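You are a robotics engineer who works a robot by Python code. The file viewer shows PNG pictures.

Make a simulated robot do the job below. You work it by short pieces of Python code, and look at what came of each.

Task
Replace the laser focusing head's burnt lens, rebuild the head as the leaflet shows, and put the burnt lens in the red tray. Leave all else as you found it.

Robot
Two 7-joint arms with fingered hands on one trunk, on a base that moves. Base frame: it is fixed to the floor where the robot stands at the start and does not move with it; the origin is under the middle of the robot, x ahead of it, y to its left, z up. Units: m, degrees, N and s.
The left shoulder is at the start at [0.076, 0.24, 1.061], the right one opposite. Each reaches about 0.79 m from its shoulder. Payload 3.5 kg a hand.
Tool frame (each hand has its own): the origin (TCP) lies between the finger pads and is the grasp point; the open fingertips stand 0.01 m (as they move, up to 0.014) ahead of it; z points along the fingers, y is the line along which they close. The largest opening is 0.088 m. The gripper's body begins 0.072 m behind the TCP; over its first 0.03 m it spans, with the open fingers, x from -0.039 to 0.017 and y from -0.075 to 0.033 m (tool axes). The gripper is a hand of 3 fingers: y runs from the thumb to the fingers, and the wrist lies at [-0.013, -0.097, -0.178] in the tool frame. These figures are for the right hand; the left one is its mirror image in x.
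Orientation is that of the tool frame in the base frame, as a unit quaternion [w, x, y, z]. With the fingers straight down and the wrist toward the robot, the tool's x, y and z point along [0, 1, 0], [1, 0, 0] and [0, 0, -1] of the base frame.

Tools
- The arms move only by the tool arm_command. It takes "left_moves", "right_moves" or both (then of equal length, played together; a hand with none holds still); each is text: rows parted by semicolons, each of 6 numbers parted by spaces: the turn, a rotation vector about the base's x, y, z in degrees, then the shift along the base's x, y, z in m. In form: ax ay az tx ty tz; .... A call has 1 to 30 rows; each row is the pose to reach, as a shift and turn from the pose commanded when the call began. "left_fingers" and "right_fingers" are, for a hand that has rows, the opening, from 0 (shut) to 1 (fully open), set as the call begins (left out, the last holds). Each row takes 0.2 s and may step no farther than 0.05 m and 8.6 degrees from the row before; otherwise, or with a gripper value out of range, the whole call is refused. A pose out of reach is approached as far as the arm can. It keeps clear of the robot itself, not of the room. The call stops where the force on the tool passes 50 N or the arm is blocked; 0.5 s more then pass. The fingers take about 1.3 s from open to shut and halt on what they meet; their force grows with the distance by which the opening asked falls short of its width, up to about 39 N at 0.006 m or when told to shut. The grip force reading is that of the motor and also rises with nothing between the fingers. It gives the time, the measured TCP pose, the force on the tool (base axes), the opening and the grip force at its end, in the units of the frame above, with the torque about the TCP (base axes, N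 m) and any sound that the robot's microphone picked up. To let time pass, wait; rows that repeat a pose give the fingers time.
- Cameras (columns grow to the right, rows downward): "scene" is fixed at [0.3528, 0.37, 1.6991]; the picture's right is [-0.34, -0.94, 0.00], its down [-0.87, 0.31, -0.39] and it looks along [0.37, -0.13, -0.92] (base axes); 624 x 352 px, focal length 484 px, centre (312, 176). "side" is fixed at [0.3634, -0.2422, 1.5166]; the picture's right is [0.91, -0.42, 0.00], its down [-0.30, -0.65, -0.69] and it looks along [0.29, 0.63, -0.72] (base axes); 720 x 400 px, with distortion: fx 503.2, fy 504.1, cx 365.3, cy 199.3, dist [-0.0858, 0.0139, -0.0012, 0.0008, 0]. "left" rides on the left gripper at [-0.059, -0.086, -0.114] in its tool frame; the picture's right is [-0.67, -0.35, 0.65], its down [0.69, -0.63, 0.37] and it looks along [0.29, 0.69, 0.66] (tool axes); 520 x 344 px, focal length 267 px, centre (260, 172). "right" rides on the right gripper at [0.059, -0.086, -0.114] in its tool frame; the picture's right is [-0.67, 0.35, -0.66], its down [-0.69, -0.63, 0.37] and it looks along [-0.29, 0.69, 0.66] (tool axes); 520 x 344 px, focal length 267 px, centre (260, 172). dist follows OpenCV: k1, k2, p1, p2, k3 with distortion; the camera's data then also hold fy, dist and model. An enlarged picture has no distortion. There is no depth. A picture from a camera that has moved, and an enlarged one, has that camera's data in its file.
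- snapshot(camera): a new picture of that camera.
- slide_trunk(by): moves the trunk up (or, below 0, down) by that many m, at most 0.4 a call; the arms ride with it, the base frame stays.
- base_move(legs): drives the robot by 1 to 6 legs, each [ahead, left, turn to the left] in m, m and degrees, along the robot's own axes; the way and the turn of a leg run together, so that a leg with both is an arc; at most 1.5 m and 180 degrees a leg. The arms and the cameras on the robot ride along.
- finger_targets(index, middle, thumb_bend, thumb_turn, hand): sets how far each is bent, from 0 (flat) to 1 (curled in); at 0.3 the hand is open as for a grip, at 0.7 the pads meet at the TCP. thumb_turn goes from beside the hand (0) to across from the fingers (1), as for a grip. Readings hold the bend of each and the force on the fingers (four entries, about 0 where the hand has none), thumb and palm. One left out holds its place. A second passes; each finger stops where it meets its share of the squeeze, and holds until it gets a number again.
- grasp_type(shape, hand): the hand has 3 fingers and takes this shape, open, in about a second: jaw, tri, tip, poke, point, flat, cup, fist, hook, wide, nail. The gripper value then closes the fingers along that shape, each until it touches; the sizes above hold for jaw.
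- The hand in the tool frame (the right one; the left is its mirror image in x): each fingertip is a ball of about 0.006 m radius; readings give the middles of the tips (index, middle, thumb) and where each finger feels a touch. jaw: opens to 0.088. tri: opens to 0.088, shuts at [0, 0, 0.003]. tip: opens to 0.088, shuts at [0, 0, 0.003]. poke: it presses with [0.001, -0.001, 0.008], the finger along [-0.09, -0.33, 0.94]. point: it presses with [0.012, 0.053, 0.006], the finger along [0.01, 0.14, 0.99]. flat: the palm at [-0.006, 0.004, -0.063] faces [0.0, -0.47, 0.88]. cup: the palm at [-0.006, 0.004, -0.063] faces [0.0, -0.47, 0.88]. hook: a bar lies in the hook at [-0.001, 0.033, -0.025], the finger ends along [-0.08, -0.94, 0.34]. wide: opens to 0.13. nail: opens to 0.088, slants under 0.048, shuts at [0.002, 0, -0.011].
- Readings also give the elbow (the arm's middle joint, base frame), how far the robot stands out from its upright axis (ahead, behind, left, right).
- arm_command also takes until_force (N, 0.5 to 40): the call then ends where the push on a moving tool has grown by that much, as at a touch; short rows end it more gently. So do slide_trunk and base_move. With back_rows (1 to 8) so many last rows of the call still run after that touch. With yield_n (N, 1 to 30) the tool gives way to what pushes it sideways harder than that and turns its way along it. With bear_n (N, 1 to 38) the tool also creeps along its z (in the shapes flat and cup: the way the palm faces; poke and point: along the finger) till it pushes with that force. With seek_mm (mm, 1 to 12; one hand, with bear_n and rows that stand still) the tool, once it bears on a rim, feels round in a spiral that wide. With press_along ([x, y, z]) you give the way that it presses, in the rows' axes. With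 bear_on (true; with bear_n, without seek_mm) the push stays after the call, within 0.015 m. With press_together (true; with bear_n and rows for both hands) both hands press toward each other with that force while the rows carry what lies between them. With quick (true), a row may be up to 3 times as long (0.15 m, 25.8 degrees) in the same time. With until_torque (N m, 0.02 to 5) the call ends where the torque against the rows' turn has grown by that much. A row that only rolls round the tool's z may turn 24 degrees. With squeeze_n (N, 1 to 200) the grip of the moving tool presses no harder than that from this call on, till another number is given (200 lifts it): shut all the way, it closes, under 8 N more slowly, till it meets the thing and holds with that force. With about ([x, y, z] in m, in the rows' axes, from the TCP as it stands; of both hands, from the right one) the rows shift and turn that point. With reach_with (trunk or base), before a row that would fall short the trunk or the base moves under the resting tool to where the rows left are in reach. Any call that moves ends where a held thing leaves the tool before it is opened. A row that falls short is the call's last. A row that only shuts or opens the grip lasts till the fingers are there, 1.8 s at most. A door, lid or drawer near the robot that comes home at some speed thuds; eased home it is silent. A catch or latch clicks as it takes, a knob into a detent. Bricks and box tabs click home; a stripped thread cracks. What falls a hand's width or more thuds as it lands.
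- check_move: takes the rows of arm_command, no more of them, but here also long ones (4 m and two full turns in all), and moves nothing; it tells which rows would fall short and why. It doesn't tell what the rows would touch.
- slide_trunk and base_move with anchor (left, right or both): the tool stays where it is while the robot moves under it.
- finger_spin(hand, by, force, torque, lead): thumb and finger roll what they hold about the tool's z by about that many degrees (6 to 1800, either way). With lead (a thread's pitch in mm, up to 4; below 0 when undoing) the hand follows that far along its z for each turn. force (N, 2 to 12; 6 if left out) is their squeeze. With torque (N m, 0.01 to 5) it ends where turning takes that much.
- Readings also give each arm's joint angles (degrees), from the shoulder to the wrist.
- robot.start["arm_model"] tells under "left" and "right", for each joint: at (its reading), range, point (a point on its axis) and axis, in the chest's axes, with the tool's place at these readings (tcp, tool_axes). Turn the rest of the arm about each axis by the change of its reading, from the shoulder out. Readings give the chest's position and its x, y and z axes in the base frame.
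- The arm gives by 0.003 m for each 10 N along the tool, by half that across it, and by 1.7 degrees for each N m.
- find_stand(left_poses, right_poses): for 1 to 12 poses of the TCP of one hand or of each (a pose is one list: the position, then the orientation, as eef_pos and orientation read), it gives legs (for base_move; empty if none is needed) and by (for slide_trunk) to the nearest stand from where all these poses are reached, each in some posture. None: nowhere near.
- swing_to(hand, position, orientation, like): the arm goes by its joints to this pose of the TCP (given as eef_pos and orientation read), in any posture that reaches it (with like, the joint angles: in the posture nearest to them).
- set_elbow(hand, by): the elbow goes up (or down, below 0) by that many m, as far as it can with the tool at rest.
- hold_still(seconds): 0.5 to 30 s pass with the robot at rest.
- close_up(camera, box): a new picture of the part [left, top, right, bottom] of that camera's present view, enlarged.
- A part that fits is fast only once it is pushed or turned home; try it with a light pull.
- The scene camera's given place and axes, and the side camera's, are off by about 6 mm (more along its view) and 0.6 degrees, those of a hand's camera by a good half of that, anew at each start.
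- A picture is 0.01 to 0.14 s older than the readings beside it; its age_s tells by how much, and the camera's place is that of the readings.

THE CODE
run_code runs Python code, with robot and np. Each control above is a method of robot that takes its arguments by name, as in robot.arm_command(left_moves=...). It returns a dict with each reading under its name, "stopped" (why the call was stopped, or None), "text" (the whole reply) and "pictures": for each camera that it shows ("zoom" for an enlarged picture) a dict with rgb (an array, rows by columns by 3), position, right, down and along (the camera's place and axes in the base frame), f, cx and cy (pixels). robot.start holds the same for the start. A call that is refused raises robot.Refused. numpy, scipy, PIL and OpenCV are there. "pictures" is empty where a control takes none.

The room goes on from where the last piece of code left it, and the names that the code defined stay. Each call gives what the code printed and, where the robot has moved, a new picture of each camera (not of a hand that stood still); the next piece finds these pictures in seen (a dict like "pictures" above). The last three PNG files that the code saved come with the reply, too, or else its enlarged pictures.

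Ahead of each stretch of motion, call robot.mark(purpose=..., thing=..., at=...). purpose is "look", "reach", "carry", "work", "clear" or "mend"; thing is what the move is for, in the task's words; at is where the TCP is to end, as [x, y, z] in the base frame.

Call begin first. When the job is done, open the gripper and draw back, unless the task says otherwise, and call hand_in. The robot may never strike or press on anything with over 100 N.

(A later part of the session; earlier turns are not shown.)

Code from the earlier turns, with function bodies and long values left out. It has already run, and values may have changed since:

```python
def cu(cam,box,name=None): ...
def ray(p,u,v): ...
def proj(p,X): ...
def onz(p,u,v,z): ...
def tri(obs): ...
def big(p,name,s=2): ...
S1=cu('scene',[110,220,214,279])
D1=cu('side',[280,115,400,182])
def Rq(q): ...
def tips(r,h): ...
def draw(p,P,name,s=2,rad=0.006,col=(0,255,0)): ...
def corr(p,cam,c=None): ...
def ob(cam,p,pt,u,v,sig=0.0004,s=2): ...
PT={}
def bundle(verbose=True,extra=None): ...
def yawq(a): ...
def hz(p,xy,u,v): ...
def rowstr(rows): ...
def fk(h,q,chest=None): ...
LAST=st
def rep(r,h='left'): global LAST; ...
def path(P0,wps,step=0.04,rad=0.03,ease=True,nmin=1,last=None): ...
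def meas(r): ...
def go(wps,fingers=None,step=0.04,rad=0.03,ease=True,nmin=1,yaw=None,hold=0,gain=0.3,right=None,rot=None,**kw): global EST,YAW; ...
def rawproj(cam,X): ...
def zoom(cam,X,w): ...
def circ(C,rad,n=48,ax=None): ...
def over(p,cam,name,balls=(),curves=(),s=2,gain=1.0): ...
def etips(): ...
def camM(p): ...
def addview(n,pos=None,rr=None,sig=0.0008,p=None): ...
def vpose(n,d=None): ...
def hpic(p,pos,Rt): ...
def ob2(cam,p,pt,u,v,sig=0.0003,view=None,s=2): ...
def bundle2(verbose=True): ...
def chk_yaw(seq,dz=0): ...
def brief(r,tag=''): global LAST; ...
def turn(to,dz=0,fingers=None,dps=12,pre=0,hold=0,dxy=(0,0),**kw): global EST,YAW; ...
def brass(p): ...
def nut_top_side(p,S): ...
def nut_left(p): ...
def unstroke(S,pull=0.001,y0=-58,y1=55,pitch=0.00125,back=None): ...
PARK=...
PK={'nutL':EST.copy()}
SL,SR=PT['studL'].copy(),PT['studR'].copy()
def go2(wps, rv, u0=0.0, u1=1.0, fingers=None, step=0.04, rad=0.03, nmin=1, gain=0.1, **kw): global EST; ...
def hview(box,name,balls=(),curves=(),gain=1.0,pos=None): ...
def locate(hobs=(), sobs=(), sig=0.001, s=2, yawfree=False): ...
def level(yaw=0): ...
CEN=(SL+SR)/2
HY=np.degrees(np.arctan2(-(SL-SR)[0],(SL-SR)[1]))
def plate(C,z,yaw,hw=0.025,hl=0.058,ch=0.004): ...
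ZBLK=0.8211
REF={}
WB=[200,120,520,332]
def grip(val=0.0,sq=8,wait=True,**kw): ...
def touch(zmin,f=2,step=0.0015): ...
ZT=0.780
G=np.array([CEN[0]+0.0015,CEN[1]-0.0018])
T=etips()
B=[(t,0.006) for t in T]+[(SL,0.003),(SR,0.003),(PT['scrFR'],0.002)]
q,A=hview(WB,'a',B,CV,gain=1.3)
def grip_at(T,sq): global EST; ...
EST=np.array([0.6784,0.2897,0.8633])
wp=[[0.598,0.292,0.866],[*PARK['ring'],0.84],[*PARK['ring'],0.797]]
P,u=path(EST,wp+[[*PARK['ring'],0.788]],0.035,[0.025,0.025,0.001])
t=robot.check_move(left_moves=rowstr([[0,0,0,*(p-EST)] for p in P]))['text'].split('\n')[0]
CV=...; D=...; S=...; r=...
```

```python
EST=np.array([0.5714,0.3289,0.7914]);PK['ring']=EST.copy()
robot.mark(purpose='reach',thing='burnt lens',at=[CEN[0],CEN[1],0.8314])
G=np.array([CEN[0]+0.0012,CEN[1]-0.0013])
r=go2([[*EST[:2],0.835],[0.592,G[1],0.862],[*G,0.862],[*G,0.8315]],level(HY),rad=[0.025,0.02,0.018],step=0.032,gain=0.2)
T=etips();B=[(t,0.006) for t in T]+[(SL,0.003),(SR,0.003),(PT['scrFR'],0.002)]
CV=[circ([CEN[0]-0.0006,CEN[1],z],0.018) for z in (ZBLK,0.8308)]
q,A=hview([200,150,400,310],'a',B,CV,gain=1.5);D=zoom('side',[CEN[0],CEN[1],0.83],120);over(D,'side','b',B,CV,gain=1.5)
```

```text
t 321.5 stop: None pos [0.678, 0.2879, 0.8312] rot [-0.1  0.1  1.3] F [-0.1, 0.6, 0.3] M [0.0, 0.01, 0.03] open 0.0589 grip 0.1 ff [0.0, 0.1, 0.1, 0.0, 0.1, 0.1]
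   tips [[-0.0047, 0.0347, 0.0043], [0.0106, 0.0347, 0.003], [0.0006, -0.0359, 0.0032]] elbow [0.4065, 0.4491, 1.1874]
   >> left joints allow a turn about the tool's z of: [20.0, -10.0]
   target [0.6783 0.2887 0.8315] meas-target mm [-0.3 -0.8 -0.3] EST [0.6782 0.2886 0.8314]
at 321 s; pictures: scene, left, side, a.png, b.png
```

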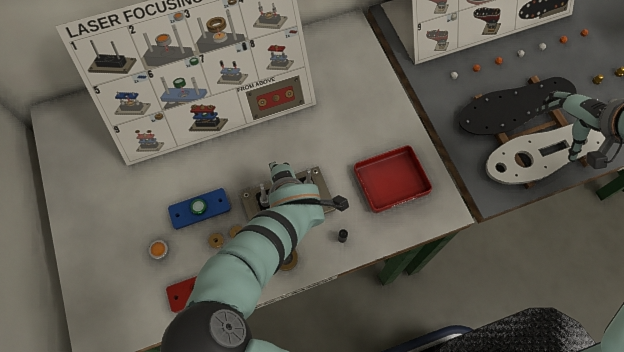

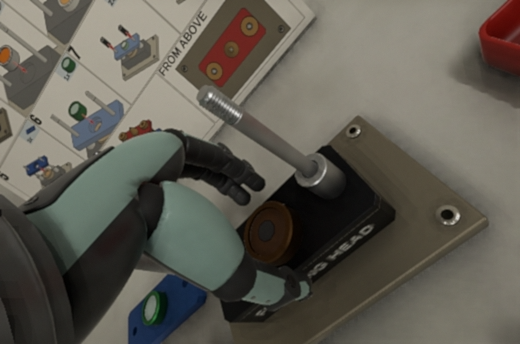

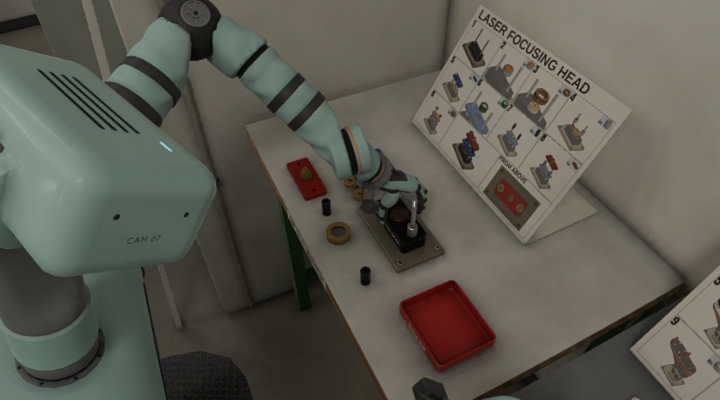

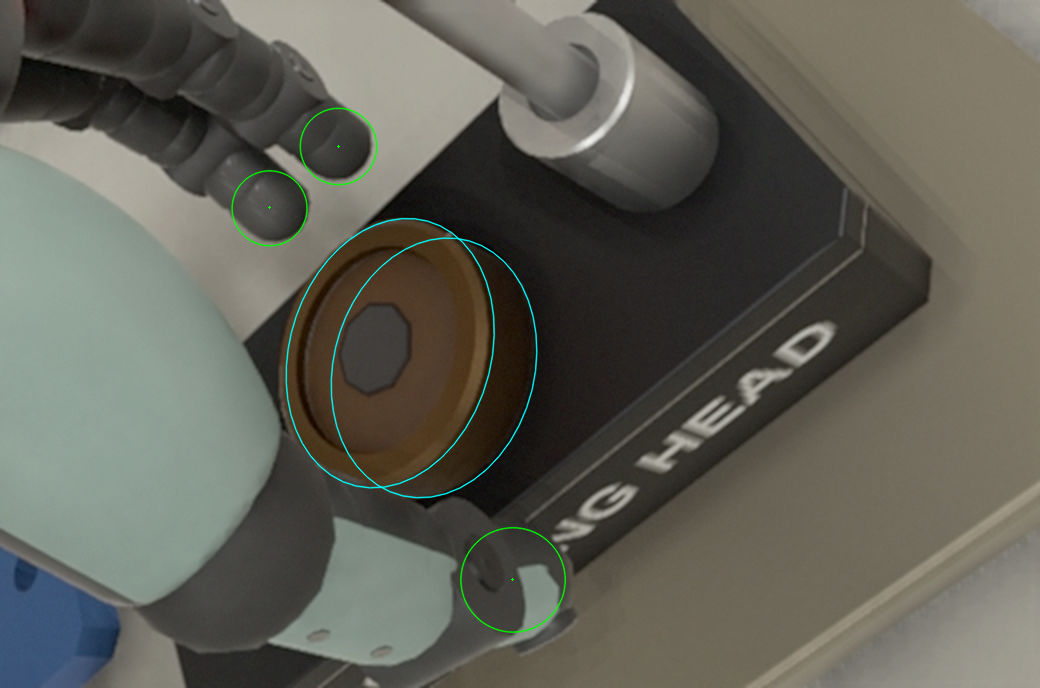

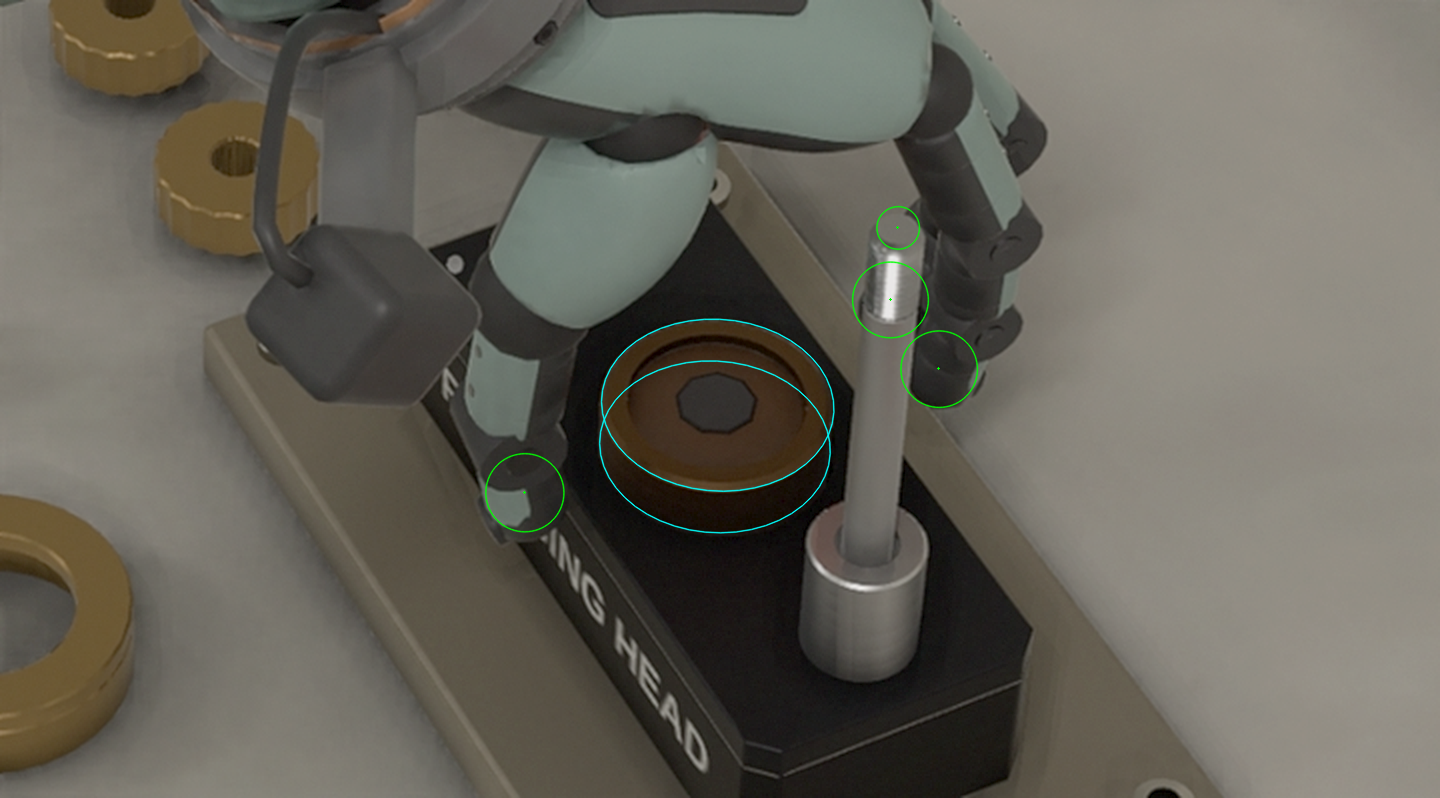

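```python
LB=[200,150,400,310]
r=grip(0,10);print(r['left_fingertips'])
REF['lens0']=(EST.copy(),cu('left',LB),zoom('side',[CEN[0],CEN[1],0.83],120))
if r['left_finger forces'][4]>5:
    robot.mark(purpose='carry',thing='burnt lens',at=[*PARK['burnt'],0.795])
    r=go([EST+[0,0,0.022]],step=0.008,gain=0.1)
    REF['lens1']=(EST.copy(),cu('left',LB),zoom('side',[CEN[0],CEN[1],0.83],120))
    over(REF['lens0'][2],'side','a',gain=1.5);over(REF['lens1'][1],'left','b',gain=1.5);over(REF['lens1'][2],'side','c',gain=1.5)
for yw in (0,-10):
    P,u=path(EST,[[0.598,0.287,0.856],[*PARK['burnt'],0.835],[*PARK['burnt'],0.788]],0.032,[0.025,0.02])
    print(yw,robot.check_move(left_moves=rowstr([[0,0,yw*k,*(p-EST)] for p,k in zip(P,u)]))['text'].split('\n')[0])
```

```text
grip t 322.8  pos [0.6782, 0.2887, 0.8312] rot [-0.2 -0.2  1.3] F [0.3, -0.5, 3.5] M [-0.03, -0.02, 0.04] op 0.0338 g 4.7 ff [4.0, 0.1, 2.0] left_mean force: [0.24, 0.08, 1.03] | left_touch: [[-0.0071, 0.0219, 0.0102], -, [0.0028, -0.0238, 0.0062]]
wait t 323.3  pos [0.6781, 0.2883, 0.831] rot [-0.2 -0.2  1.3] F [0.1, -1.5, 2.0] M [-0.04, -0.14, -0.02] op 0.0331 g 9.5 ff [7.9, 2.6, 8.9] left_mean force: [0.15, -0.11, 2.4] | left_touch: [[-0.0074, 0.0232, 0.0103], [0.0141, 0.0233, 0.009], [0.0036, -0.0263, 0.0095]]
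[[-0.0051, 0.0219, 0.0045], [0.0091, 0.0251, 0.003], [-0.0011, -0.025, 0.0033]]
t 324.6 stop: None pos [0.6779, 0.2902, 0.8522] rot [-0.1  0.1  1.3] F [0.7, 0.2, 0.3] M [0.01, 0.01, -0.02] open 0.0291 grip 9.7 ff [6.6, 1.7, 0.0, 0.1, 8.3, 0.0]
   tips [[-0.0058, 0.0196, 0.0039], [0.0099, 0.0216, 0.0027], [0.0002, -0.0217, 0.0018]] elbow [0.3995, 0.4539, 1.1986]
   >> left_touch: [[-0.0054, 0.0172, 0.0038], [0.0081, 0.0167, 0.0018], [0.0014, -0.0178, 0.0032]] | left joints allow a turn about the tool's z of: [20.0, -20.0]
   target [0.6782 0.2886 0.8534] meas-target mm [-0.3  1.6 -1.2] EST [0.6782 0.2887 0.8533]
0 every row is in reach
-10 every row is in reach
at 325 s; pictures: scene, left, side, a.png, b.png, c.png
```

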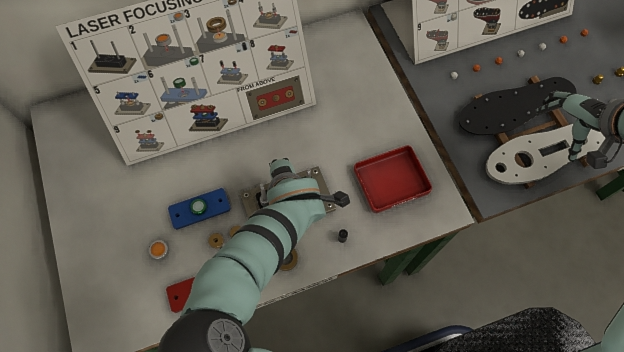

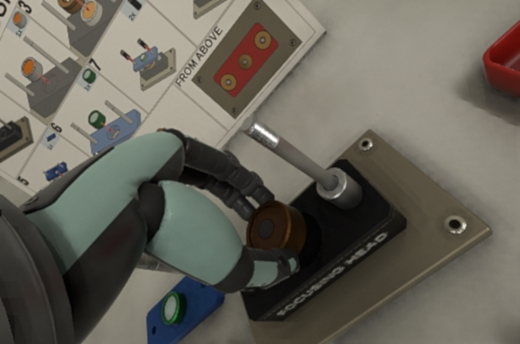

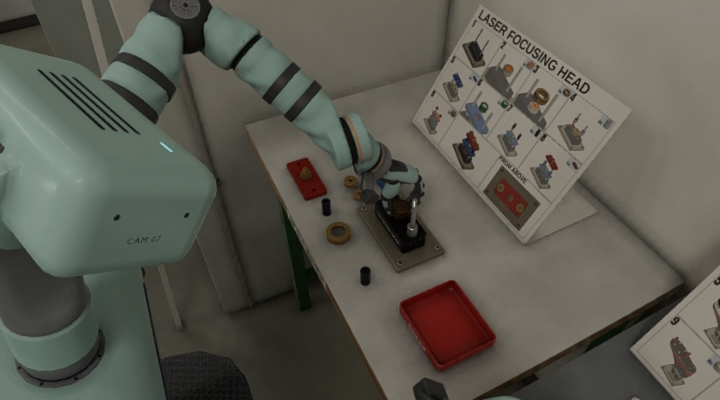

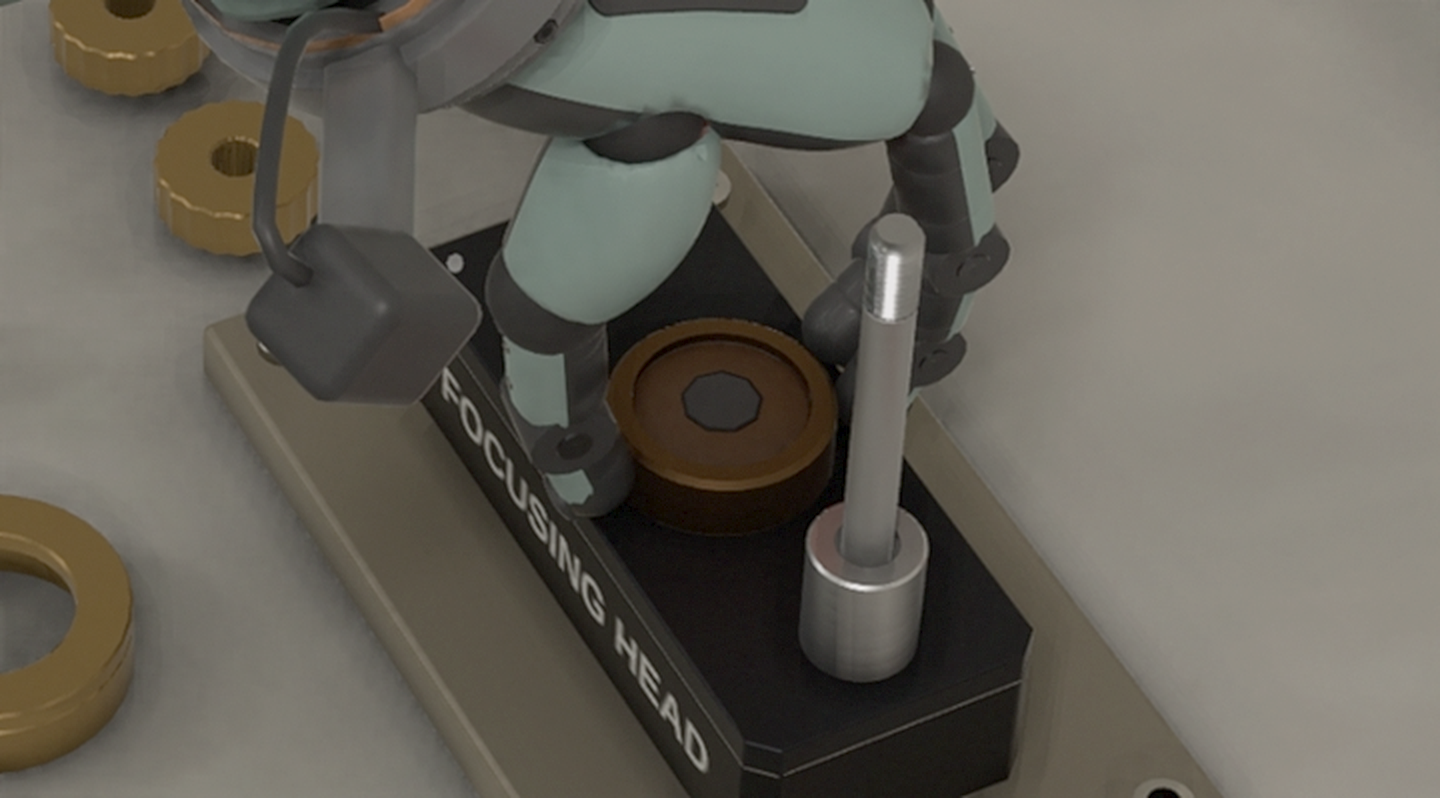

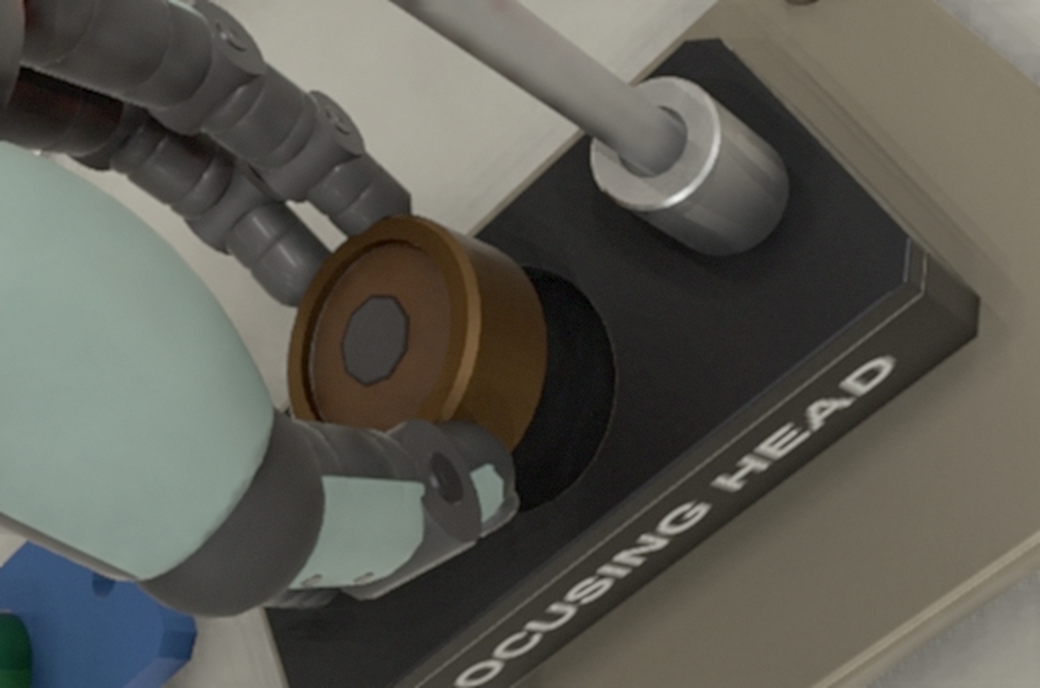

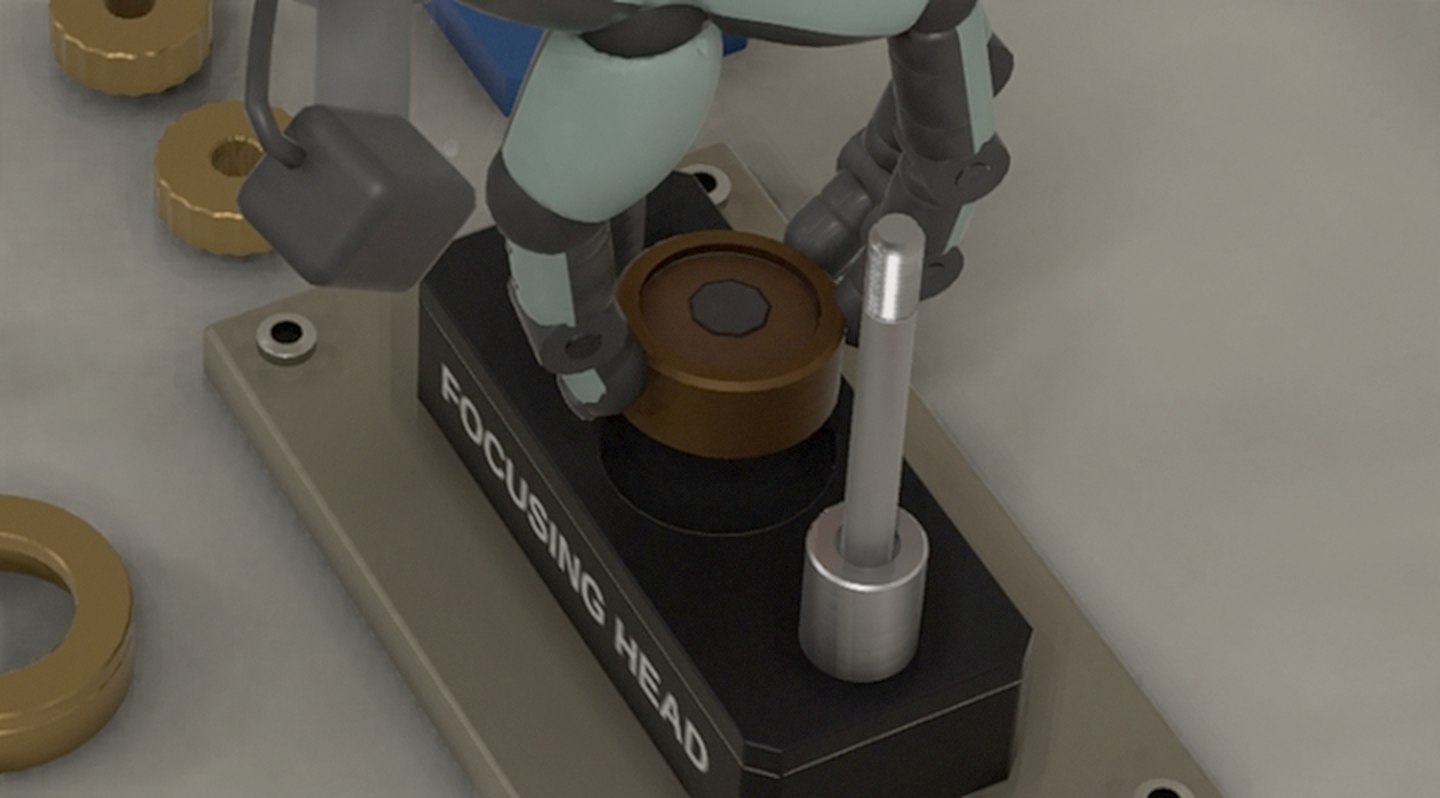

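```python
EST=EST+[0,0.0004,-0.0004]
r=go2([[0.598,0.287,0.856],[*PARK['burnt'],0.835],[*PARK['burnt'],0.801]],[0,0,0],rad=[0.025,0.02],step=0.03,gain=0.2)
r=touch(0.789,f=1.8,step=0.0013)
PK['burnt']=EST.copy()
if r['stopped']:
    robot.mark(purpose='clear',thing='burnt lens',at=[*EST[:2],0.85])
    r=grip(0.55,10)
REF['burntpark']=(EST.copy(),cu('left',LB),zoom('side',EST,120))
D=zoom('side',[CEN[0],CEN[1],0.83],120);S=zoom('scene',[CEN[0],CEN[1],0.83],104);SEAT0=(D,S)
CV=[circ([*CEN[:2],ZBLK],0.0187)]
over(REF['burntpark'][2],'side','a',gain=1.3);over(D,'side','b',curves=CV,gain=2);over(S,'scene','c',curves=CV,gain=2)
```

```text
t 326.7 stop: None pos [0.5721, 0.268, 0.8013] rot [-0.1 -0.1  1.3] F [0.3, 0.5, 0.1] M [-0.02, 0.03, 0.01] open 0.0295 grip 6.6 ff [5.9, 1.4, 0.1, 0.0, 6.6, 0.1]
   tips [[-0.0058, 0.0201, 0.0031], [0.009, 0.021, 0.003], [-0.0013, -0.022, 0.0027]] elbow [0.3896, 0.4699, 1.1761]
   >> left_touch: [[-0.004, 0.0162, 0.003], [0.0077, 0.0168, 0.0037], [0.0004, -0.0185, 0.0028]] | left joints allow a turn about the tool's z of: [60.0, -20.0]
   target [0.572 0.268 0.801] meas-target mm [0.1 0.  0.3] EST [0.572  0.268  0.8011]
t 328.5 stop: stopped in row 7 (left hand): the force on the tool changed by as much as was asked; the commanded pose now lies on the row's line, as far along as the tool got pos [0.5719, 0.2675, 0.7962] rot [-0.1 -0.1  1.3] F [0.1, -0.1, -0.2] M [0.02, -0.03, -0.02] open 0.0296 grip 7.0 ff [6.0, 1.2, 0.1, 0.0, 6.7, 0.0]
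   tips [[-0.0042, 0.0207, 0.0029], [0.009, 0.021, 0.003], [-0.0013, -0.022, 0.0027]] elbow [0.3892, 0.4704, 1.1727]
   >> left_touch: [[-0.0039, 0.016, 0.0031], [0.0081, 0.016, 0.0027], [-0.0001, -0.0173, 0.0034]] | left joints allow a turn about the tool's z of: [110.0, -20.0] | stopped in row 7 (left hand): the force on the tool changed by as much as was asked; the commanded pose now lies on the row's line, as far along as the tool got
   target [0.572 0.268 0.789] meas-target mm [-0.1 -0.5  7.2] EST [0.572  0.268  0.7962]
grip t 329.7  pos [0.5718, 0.2673, 0.796] rot [-0.1  0.1  1.3] F [-1.0, 0.2, -0.4] M [-0.02, -0.01, 0.02] op 0.0478 g 0.0 ff [0.1, 0.0, 0.1] left_mean force: [0.16, 0.19, 0.09]
at 330 s; pictures: scene, left, side, a.png, b.png, c.png
```

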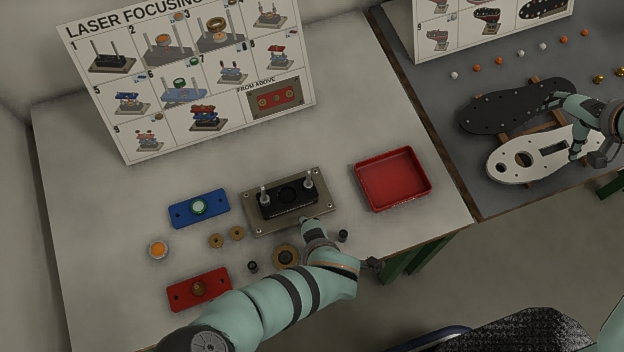

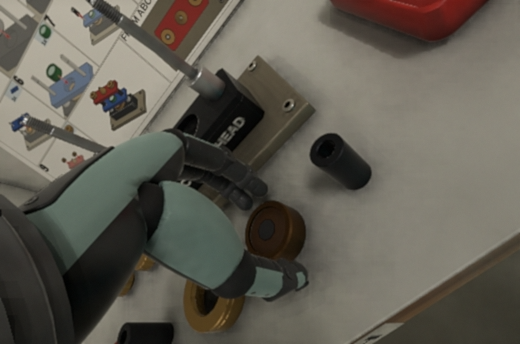

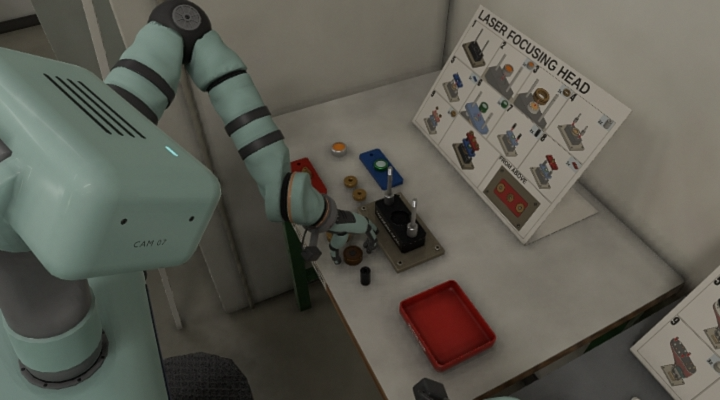

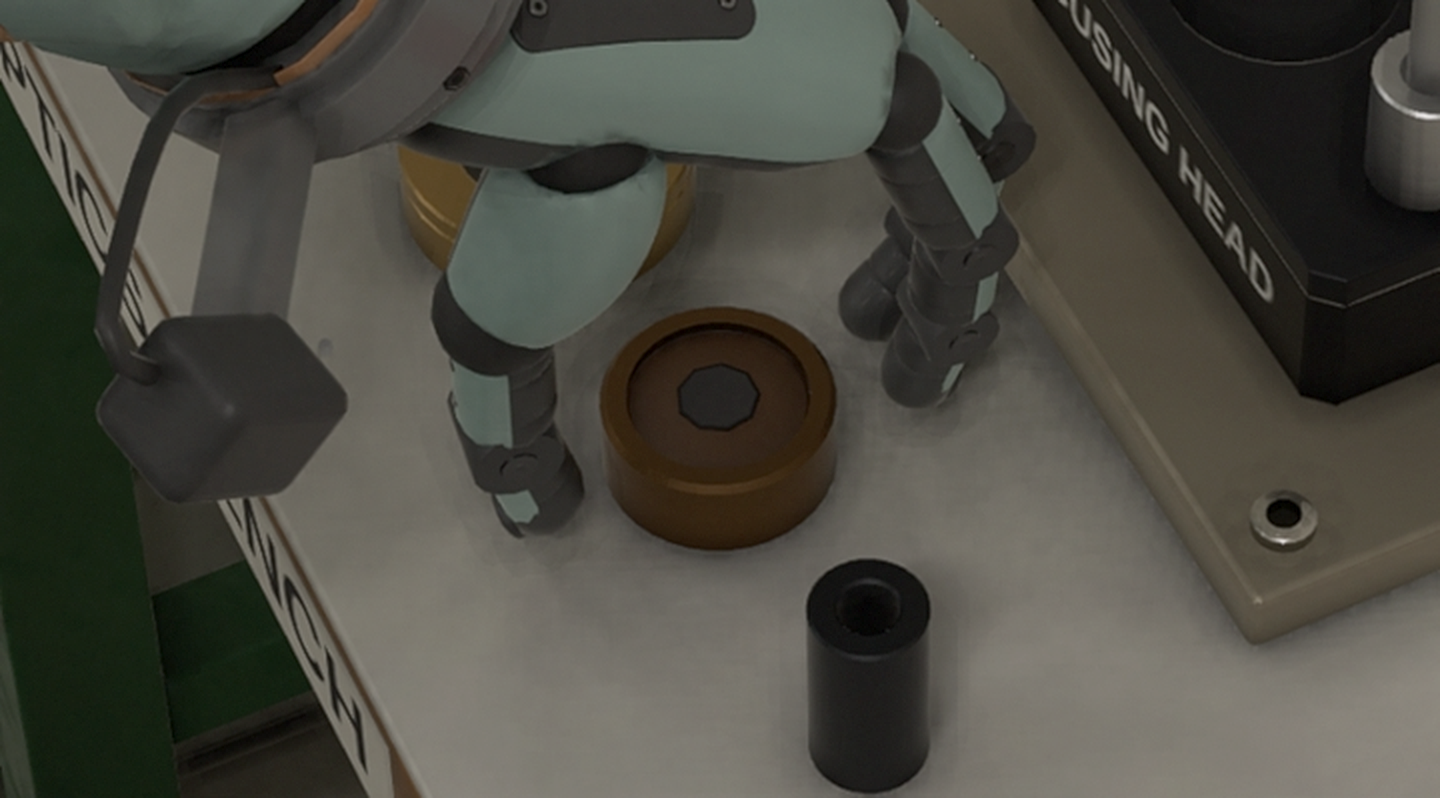

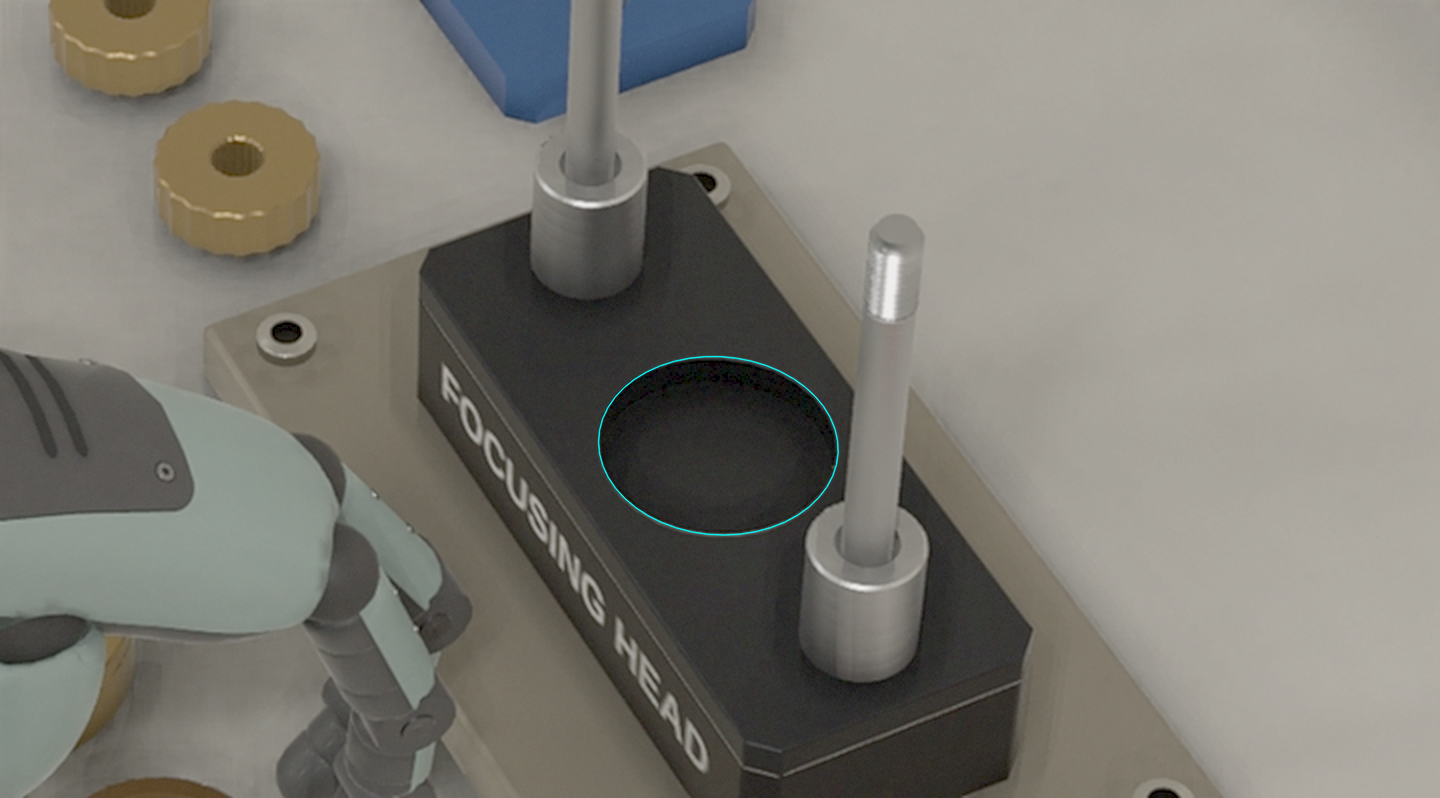

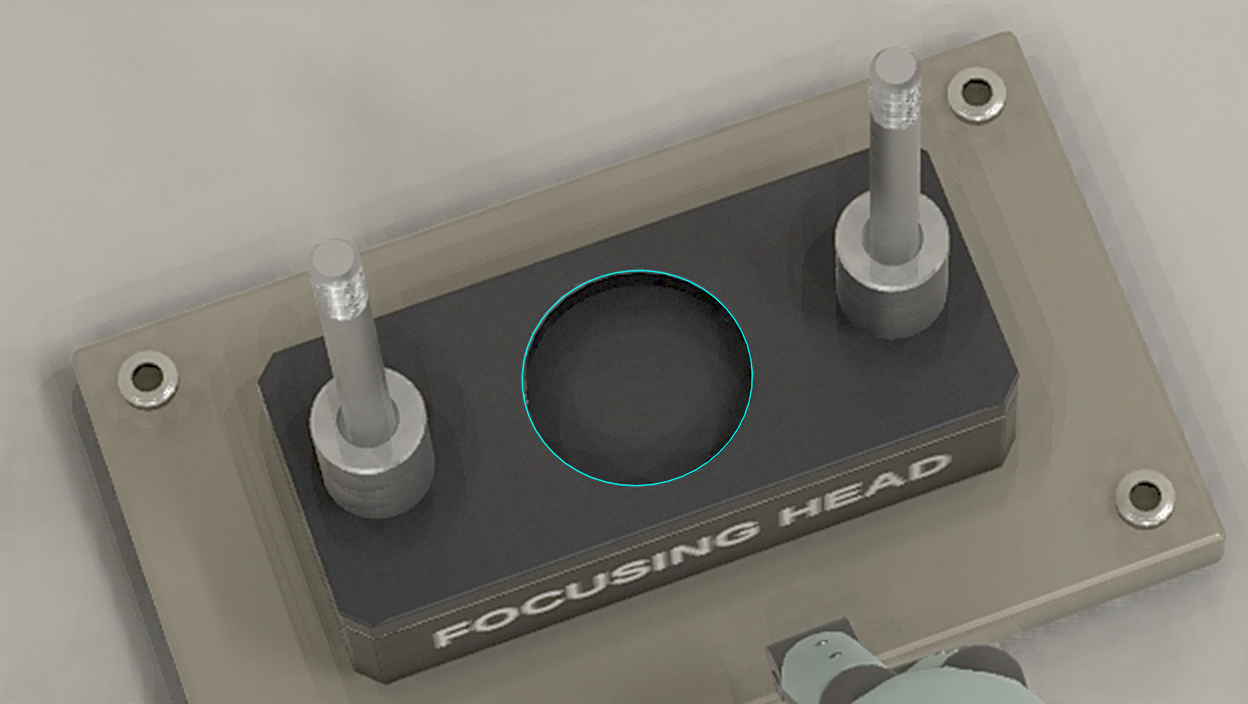

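```python
EST=np.array([0.5719,0.2677,0.7960]);PK['burnt']=EST.copy()
print(onz(corr(S1,'scene'),576/2,348/2,0.7948),onz(corr(D1,'side'),708/2,377/2,0.7948),PT['new'])
NEW=np.array([0.6645,0.5555,0.795])
robot.mark(purpose='reach',thing='new lens',at=[NEW[0],NEW[1],0.7955])
wp=[[*EST[:2],0.865],[0.585,0.40,0.865],[NEW[0]+0.001,NEW[1]-0.0015,0.86],[NEW[0]+0.001,NEW[1]-0.0015,0.818]]
P,u=path(EST,wp+[[NEW[0]+0.001,NEW[1]-0.0015,0.79]],0.04,[0.035,0.06,0.025,0.001])
t=robot.check_move(left_moves=rowstr([[0,0,0,*(p-EST)] for p in P]))['text'].split('\n')[0];print(t)
if 'every row' in t:
    r=go2(wp,level(HY),rad=[0.035,0.06,0.025],gain=0.25)
    T=etips();B=[(t,0.006) for t in T]
    CV=[circ([*NEW[:2],z],0.018) for z in (ZT,0.795)]
    q,A=hview(LB,'a',B,CV,gain=1.3);D=zoom('side',NEW,120);over(D,'side','b',B,CV,gain=1.3)
```

```text
[0.6645 0.5558 0.7948] [0.6645 0.555  0.7948] [0.6648 0.5561 0.7938]
every row is in reach
t 333.6 stop: None pos [0.6665, 0.5553, 0.8173] rot [ 0.2 -0.2  0.9] F [-0.3, 0.9, 0.2] M [0.02, 0.02, -0.02] open 0.048 grip 0.1 ff [0.0, 0.0, 0.0, 0.1, 0.1, 0.1]
   tips [[-0.0046, 0.0308, 0.0038], [0.0086, 0.0298, 0.0024], [-0.0008, -0.0308, 0.0034]] elbow [0.3286, 0.5219, 1.1579]
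   >> left joints allow a turn about the tool's z of: [0.0, 0.0]
   target [0.6655 0.554  0.818 ] meas-target mm [ 1.   1.3 -0.7] EST [0.6657 0.5543 0.8178]
at 334 s; pictures: scene, left, side, a.png, b.png
```

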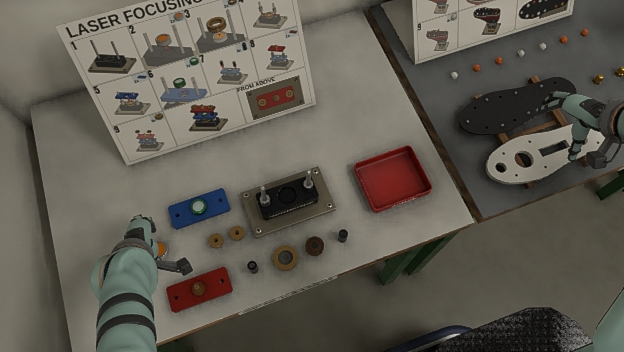

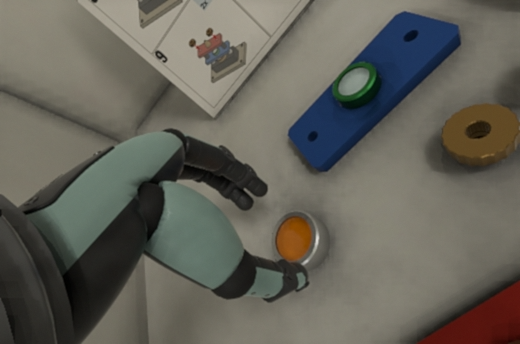

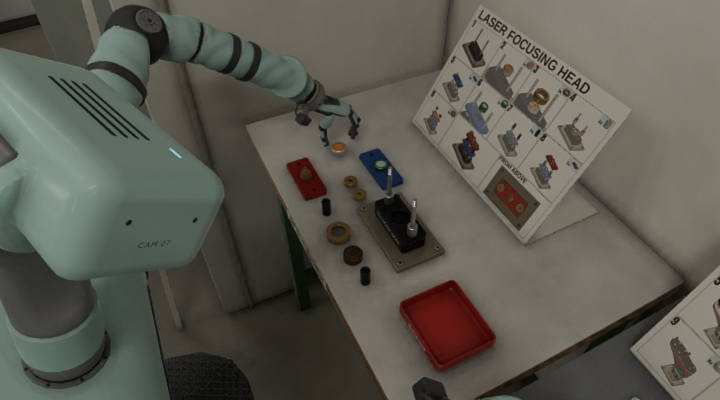

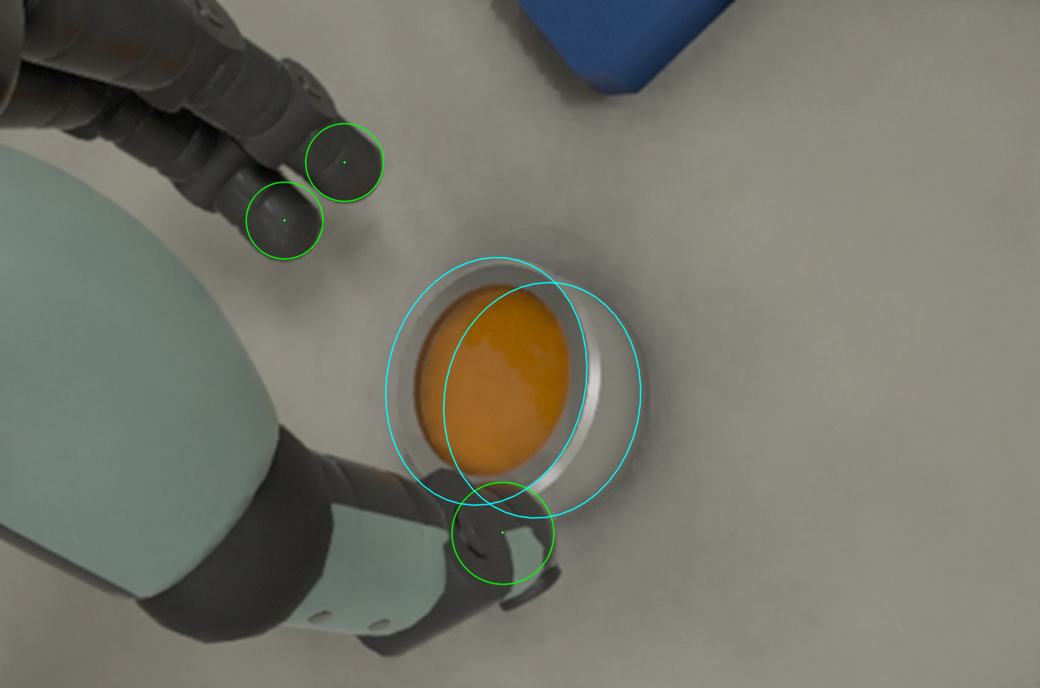

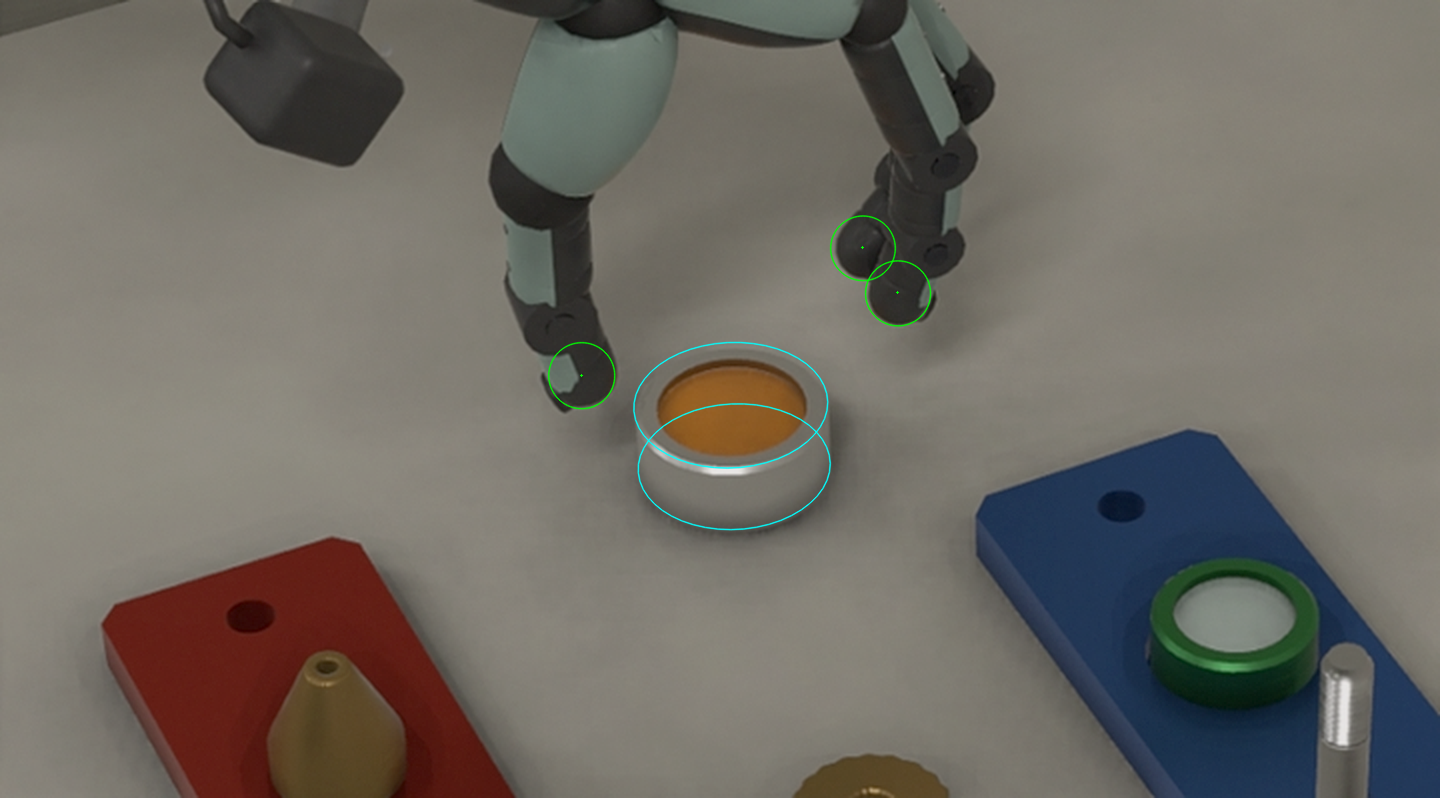

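```python
r=go([[NEW[0]+0.0008,NEW[1]-0.0018,0.7948]],step=0.012,gain=0.15)
r=grip(0,11);print(r['left_fingertips'])
A0=cu('left',LB)
if r['left_finger forces'][4]>5.5:
    robot.mark(purpose='carry',thing='new lens',at=[CEN[0],CEN[1],0.831])
    G=np.array([CEN[0]+0.0010,CEN[1]-0.0013])
    r=go2([[*EST[:2],0.90],[G[0],0.36,0.952],[*G,0.945],[*G,0.88]],level(HY),rad=[0.06,0.04,0.015],step=0.038,gain=0.25)
    r=go([[*G,0.8400]],step=0.016,gain=0.2,rot=level(HY))
    CV=[circ([*CEN[:2],ZBLK],0.0186)]
    q,A=hview(LB,'b',curves=CV,gain=1.5);D=zoom('side',[CEN[0],CEN[1],0.83],120);over(D,'side','c',curves=CV,gain=1.5);over(A0,'left','a',gain=1.5)
```

```text
t 334.6 stop: None pos [0.6654, 0.5539, 0.7957] rot [ 0.2 -0.2  0.9] F [0.3, 0.0, 0.8] M [0.01, 0.02, -0.03] open 0.048 grip 0.1 ff [0.0, 0.0, 0.0, 0.0, 0.1, 0.1]
   tips [[-0.0046, 0.0308, 0.0038], [0.0086, 0.0298, 0.0024], [-0.0008, -0.0308, 0.0034]] elbow [0.3475, 0.5122, 1.1555]
   >> left joints allow a turn about the tool's z of: [0.0, -10.0]
   target [0.6653 0.5537 0.7948] meas-target mm [0.1 0.2 0.9] EST [0.6653 0.5537 0.7949]
grip t 336.3  pos [0.6651, 0.5541, 0.7958] rot [ 0.2 -0.2  1. ] F [-0.5, 0.4, -0.3] M [0.04, 0.02, -0.02] op 0.028 g 11.0 ff [7.0, 3.2, 10.2] left_mean force: [0.12, 0.01, 0.01] | left_touch: [[-0.0041, 0.017, 0.0038], [0.0072, 0.0155, 0.0034], [-0.0004, -0.018, 0.0018]]
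[[-0.0044, 0.0196, 0.0043], [0.0094, 0.0187, 0.0027], [-0.0003, -0.0218, 0.0028]]
t 340.8 stop: None pos [0.6796, 0.2892, 0.8796] rot [0. 0. 1.] F [-1.0, -0.1, -0.6] M [0.03, 0.0, 0.03] open 0.0277 grip 11.7 ff [7.1, 3.3, 0.0, 0.0, 9.9, 0.0]
   tips [[-0.0044, 0.0196, 0.0043], [0.0094, 0.0187, 0.0027], [-0.0003, -0.0218, 0.0028]] elbow [0.3884, 0.4476, 1.2155]
   >> left_touch: [[-0.0045, 0.0169, 0.0038], [0.0065, 0.0147, 0.0024], [-0.0001, -0.0178, 0.002]] | left joints allow a turn about the tool's z of: [10.0, -30.0]
   target [0.6781 0.2887 0.88  ] meas-target mm [ 1.5  0.5 -0.4] EST [0.6785 0.2888 0.8799]
t 342.1 stop: None pos [0.6779, 0.2892, 0.8416] rot [-0.1  0.1  1.5] F [-0.6, 0.2, -1.1] M [-0.02, 0.02, 0.02] open 0.0277 grip 11.3 ff [7.1, 3.3, 0.1, 0.1, 9.8, 0.0]
   tips [[-0.0044, 0.0196, 0.0043], [0.0094, 0.0187, 0.0027], [-0.0003, -0.0218, 0.0028]] elbow [0.4032, 0.4468, 1.1967]
   >> left_touch: [[-0.0037, 0.0173, 0.0039], [0.0075, 0.0156, 0.0031], [-0.0005, -0.0176, 0.002]] | left joints allow a turn about the tool's z of: [20.0, -20.0]
   target [0.6781 0.2887 0.84  ] meas-target mm [-0.2  0.5  1.6] EST [0.678  0.2888 0.8403]
at 342 s; pictures: scene, left, side, b.png, c.png, a.png
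```

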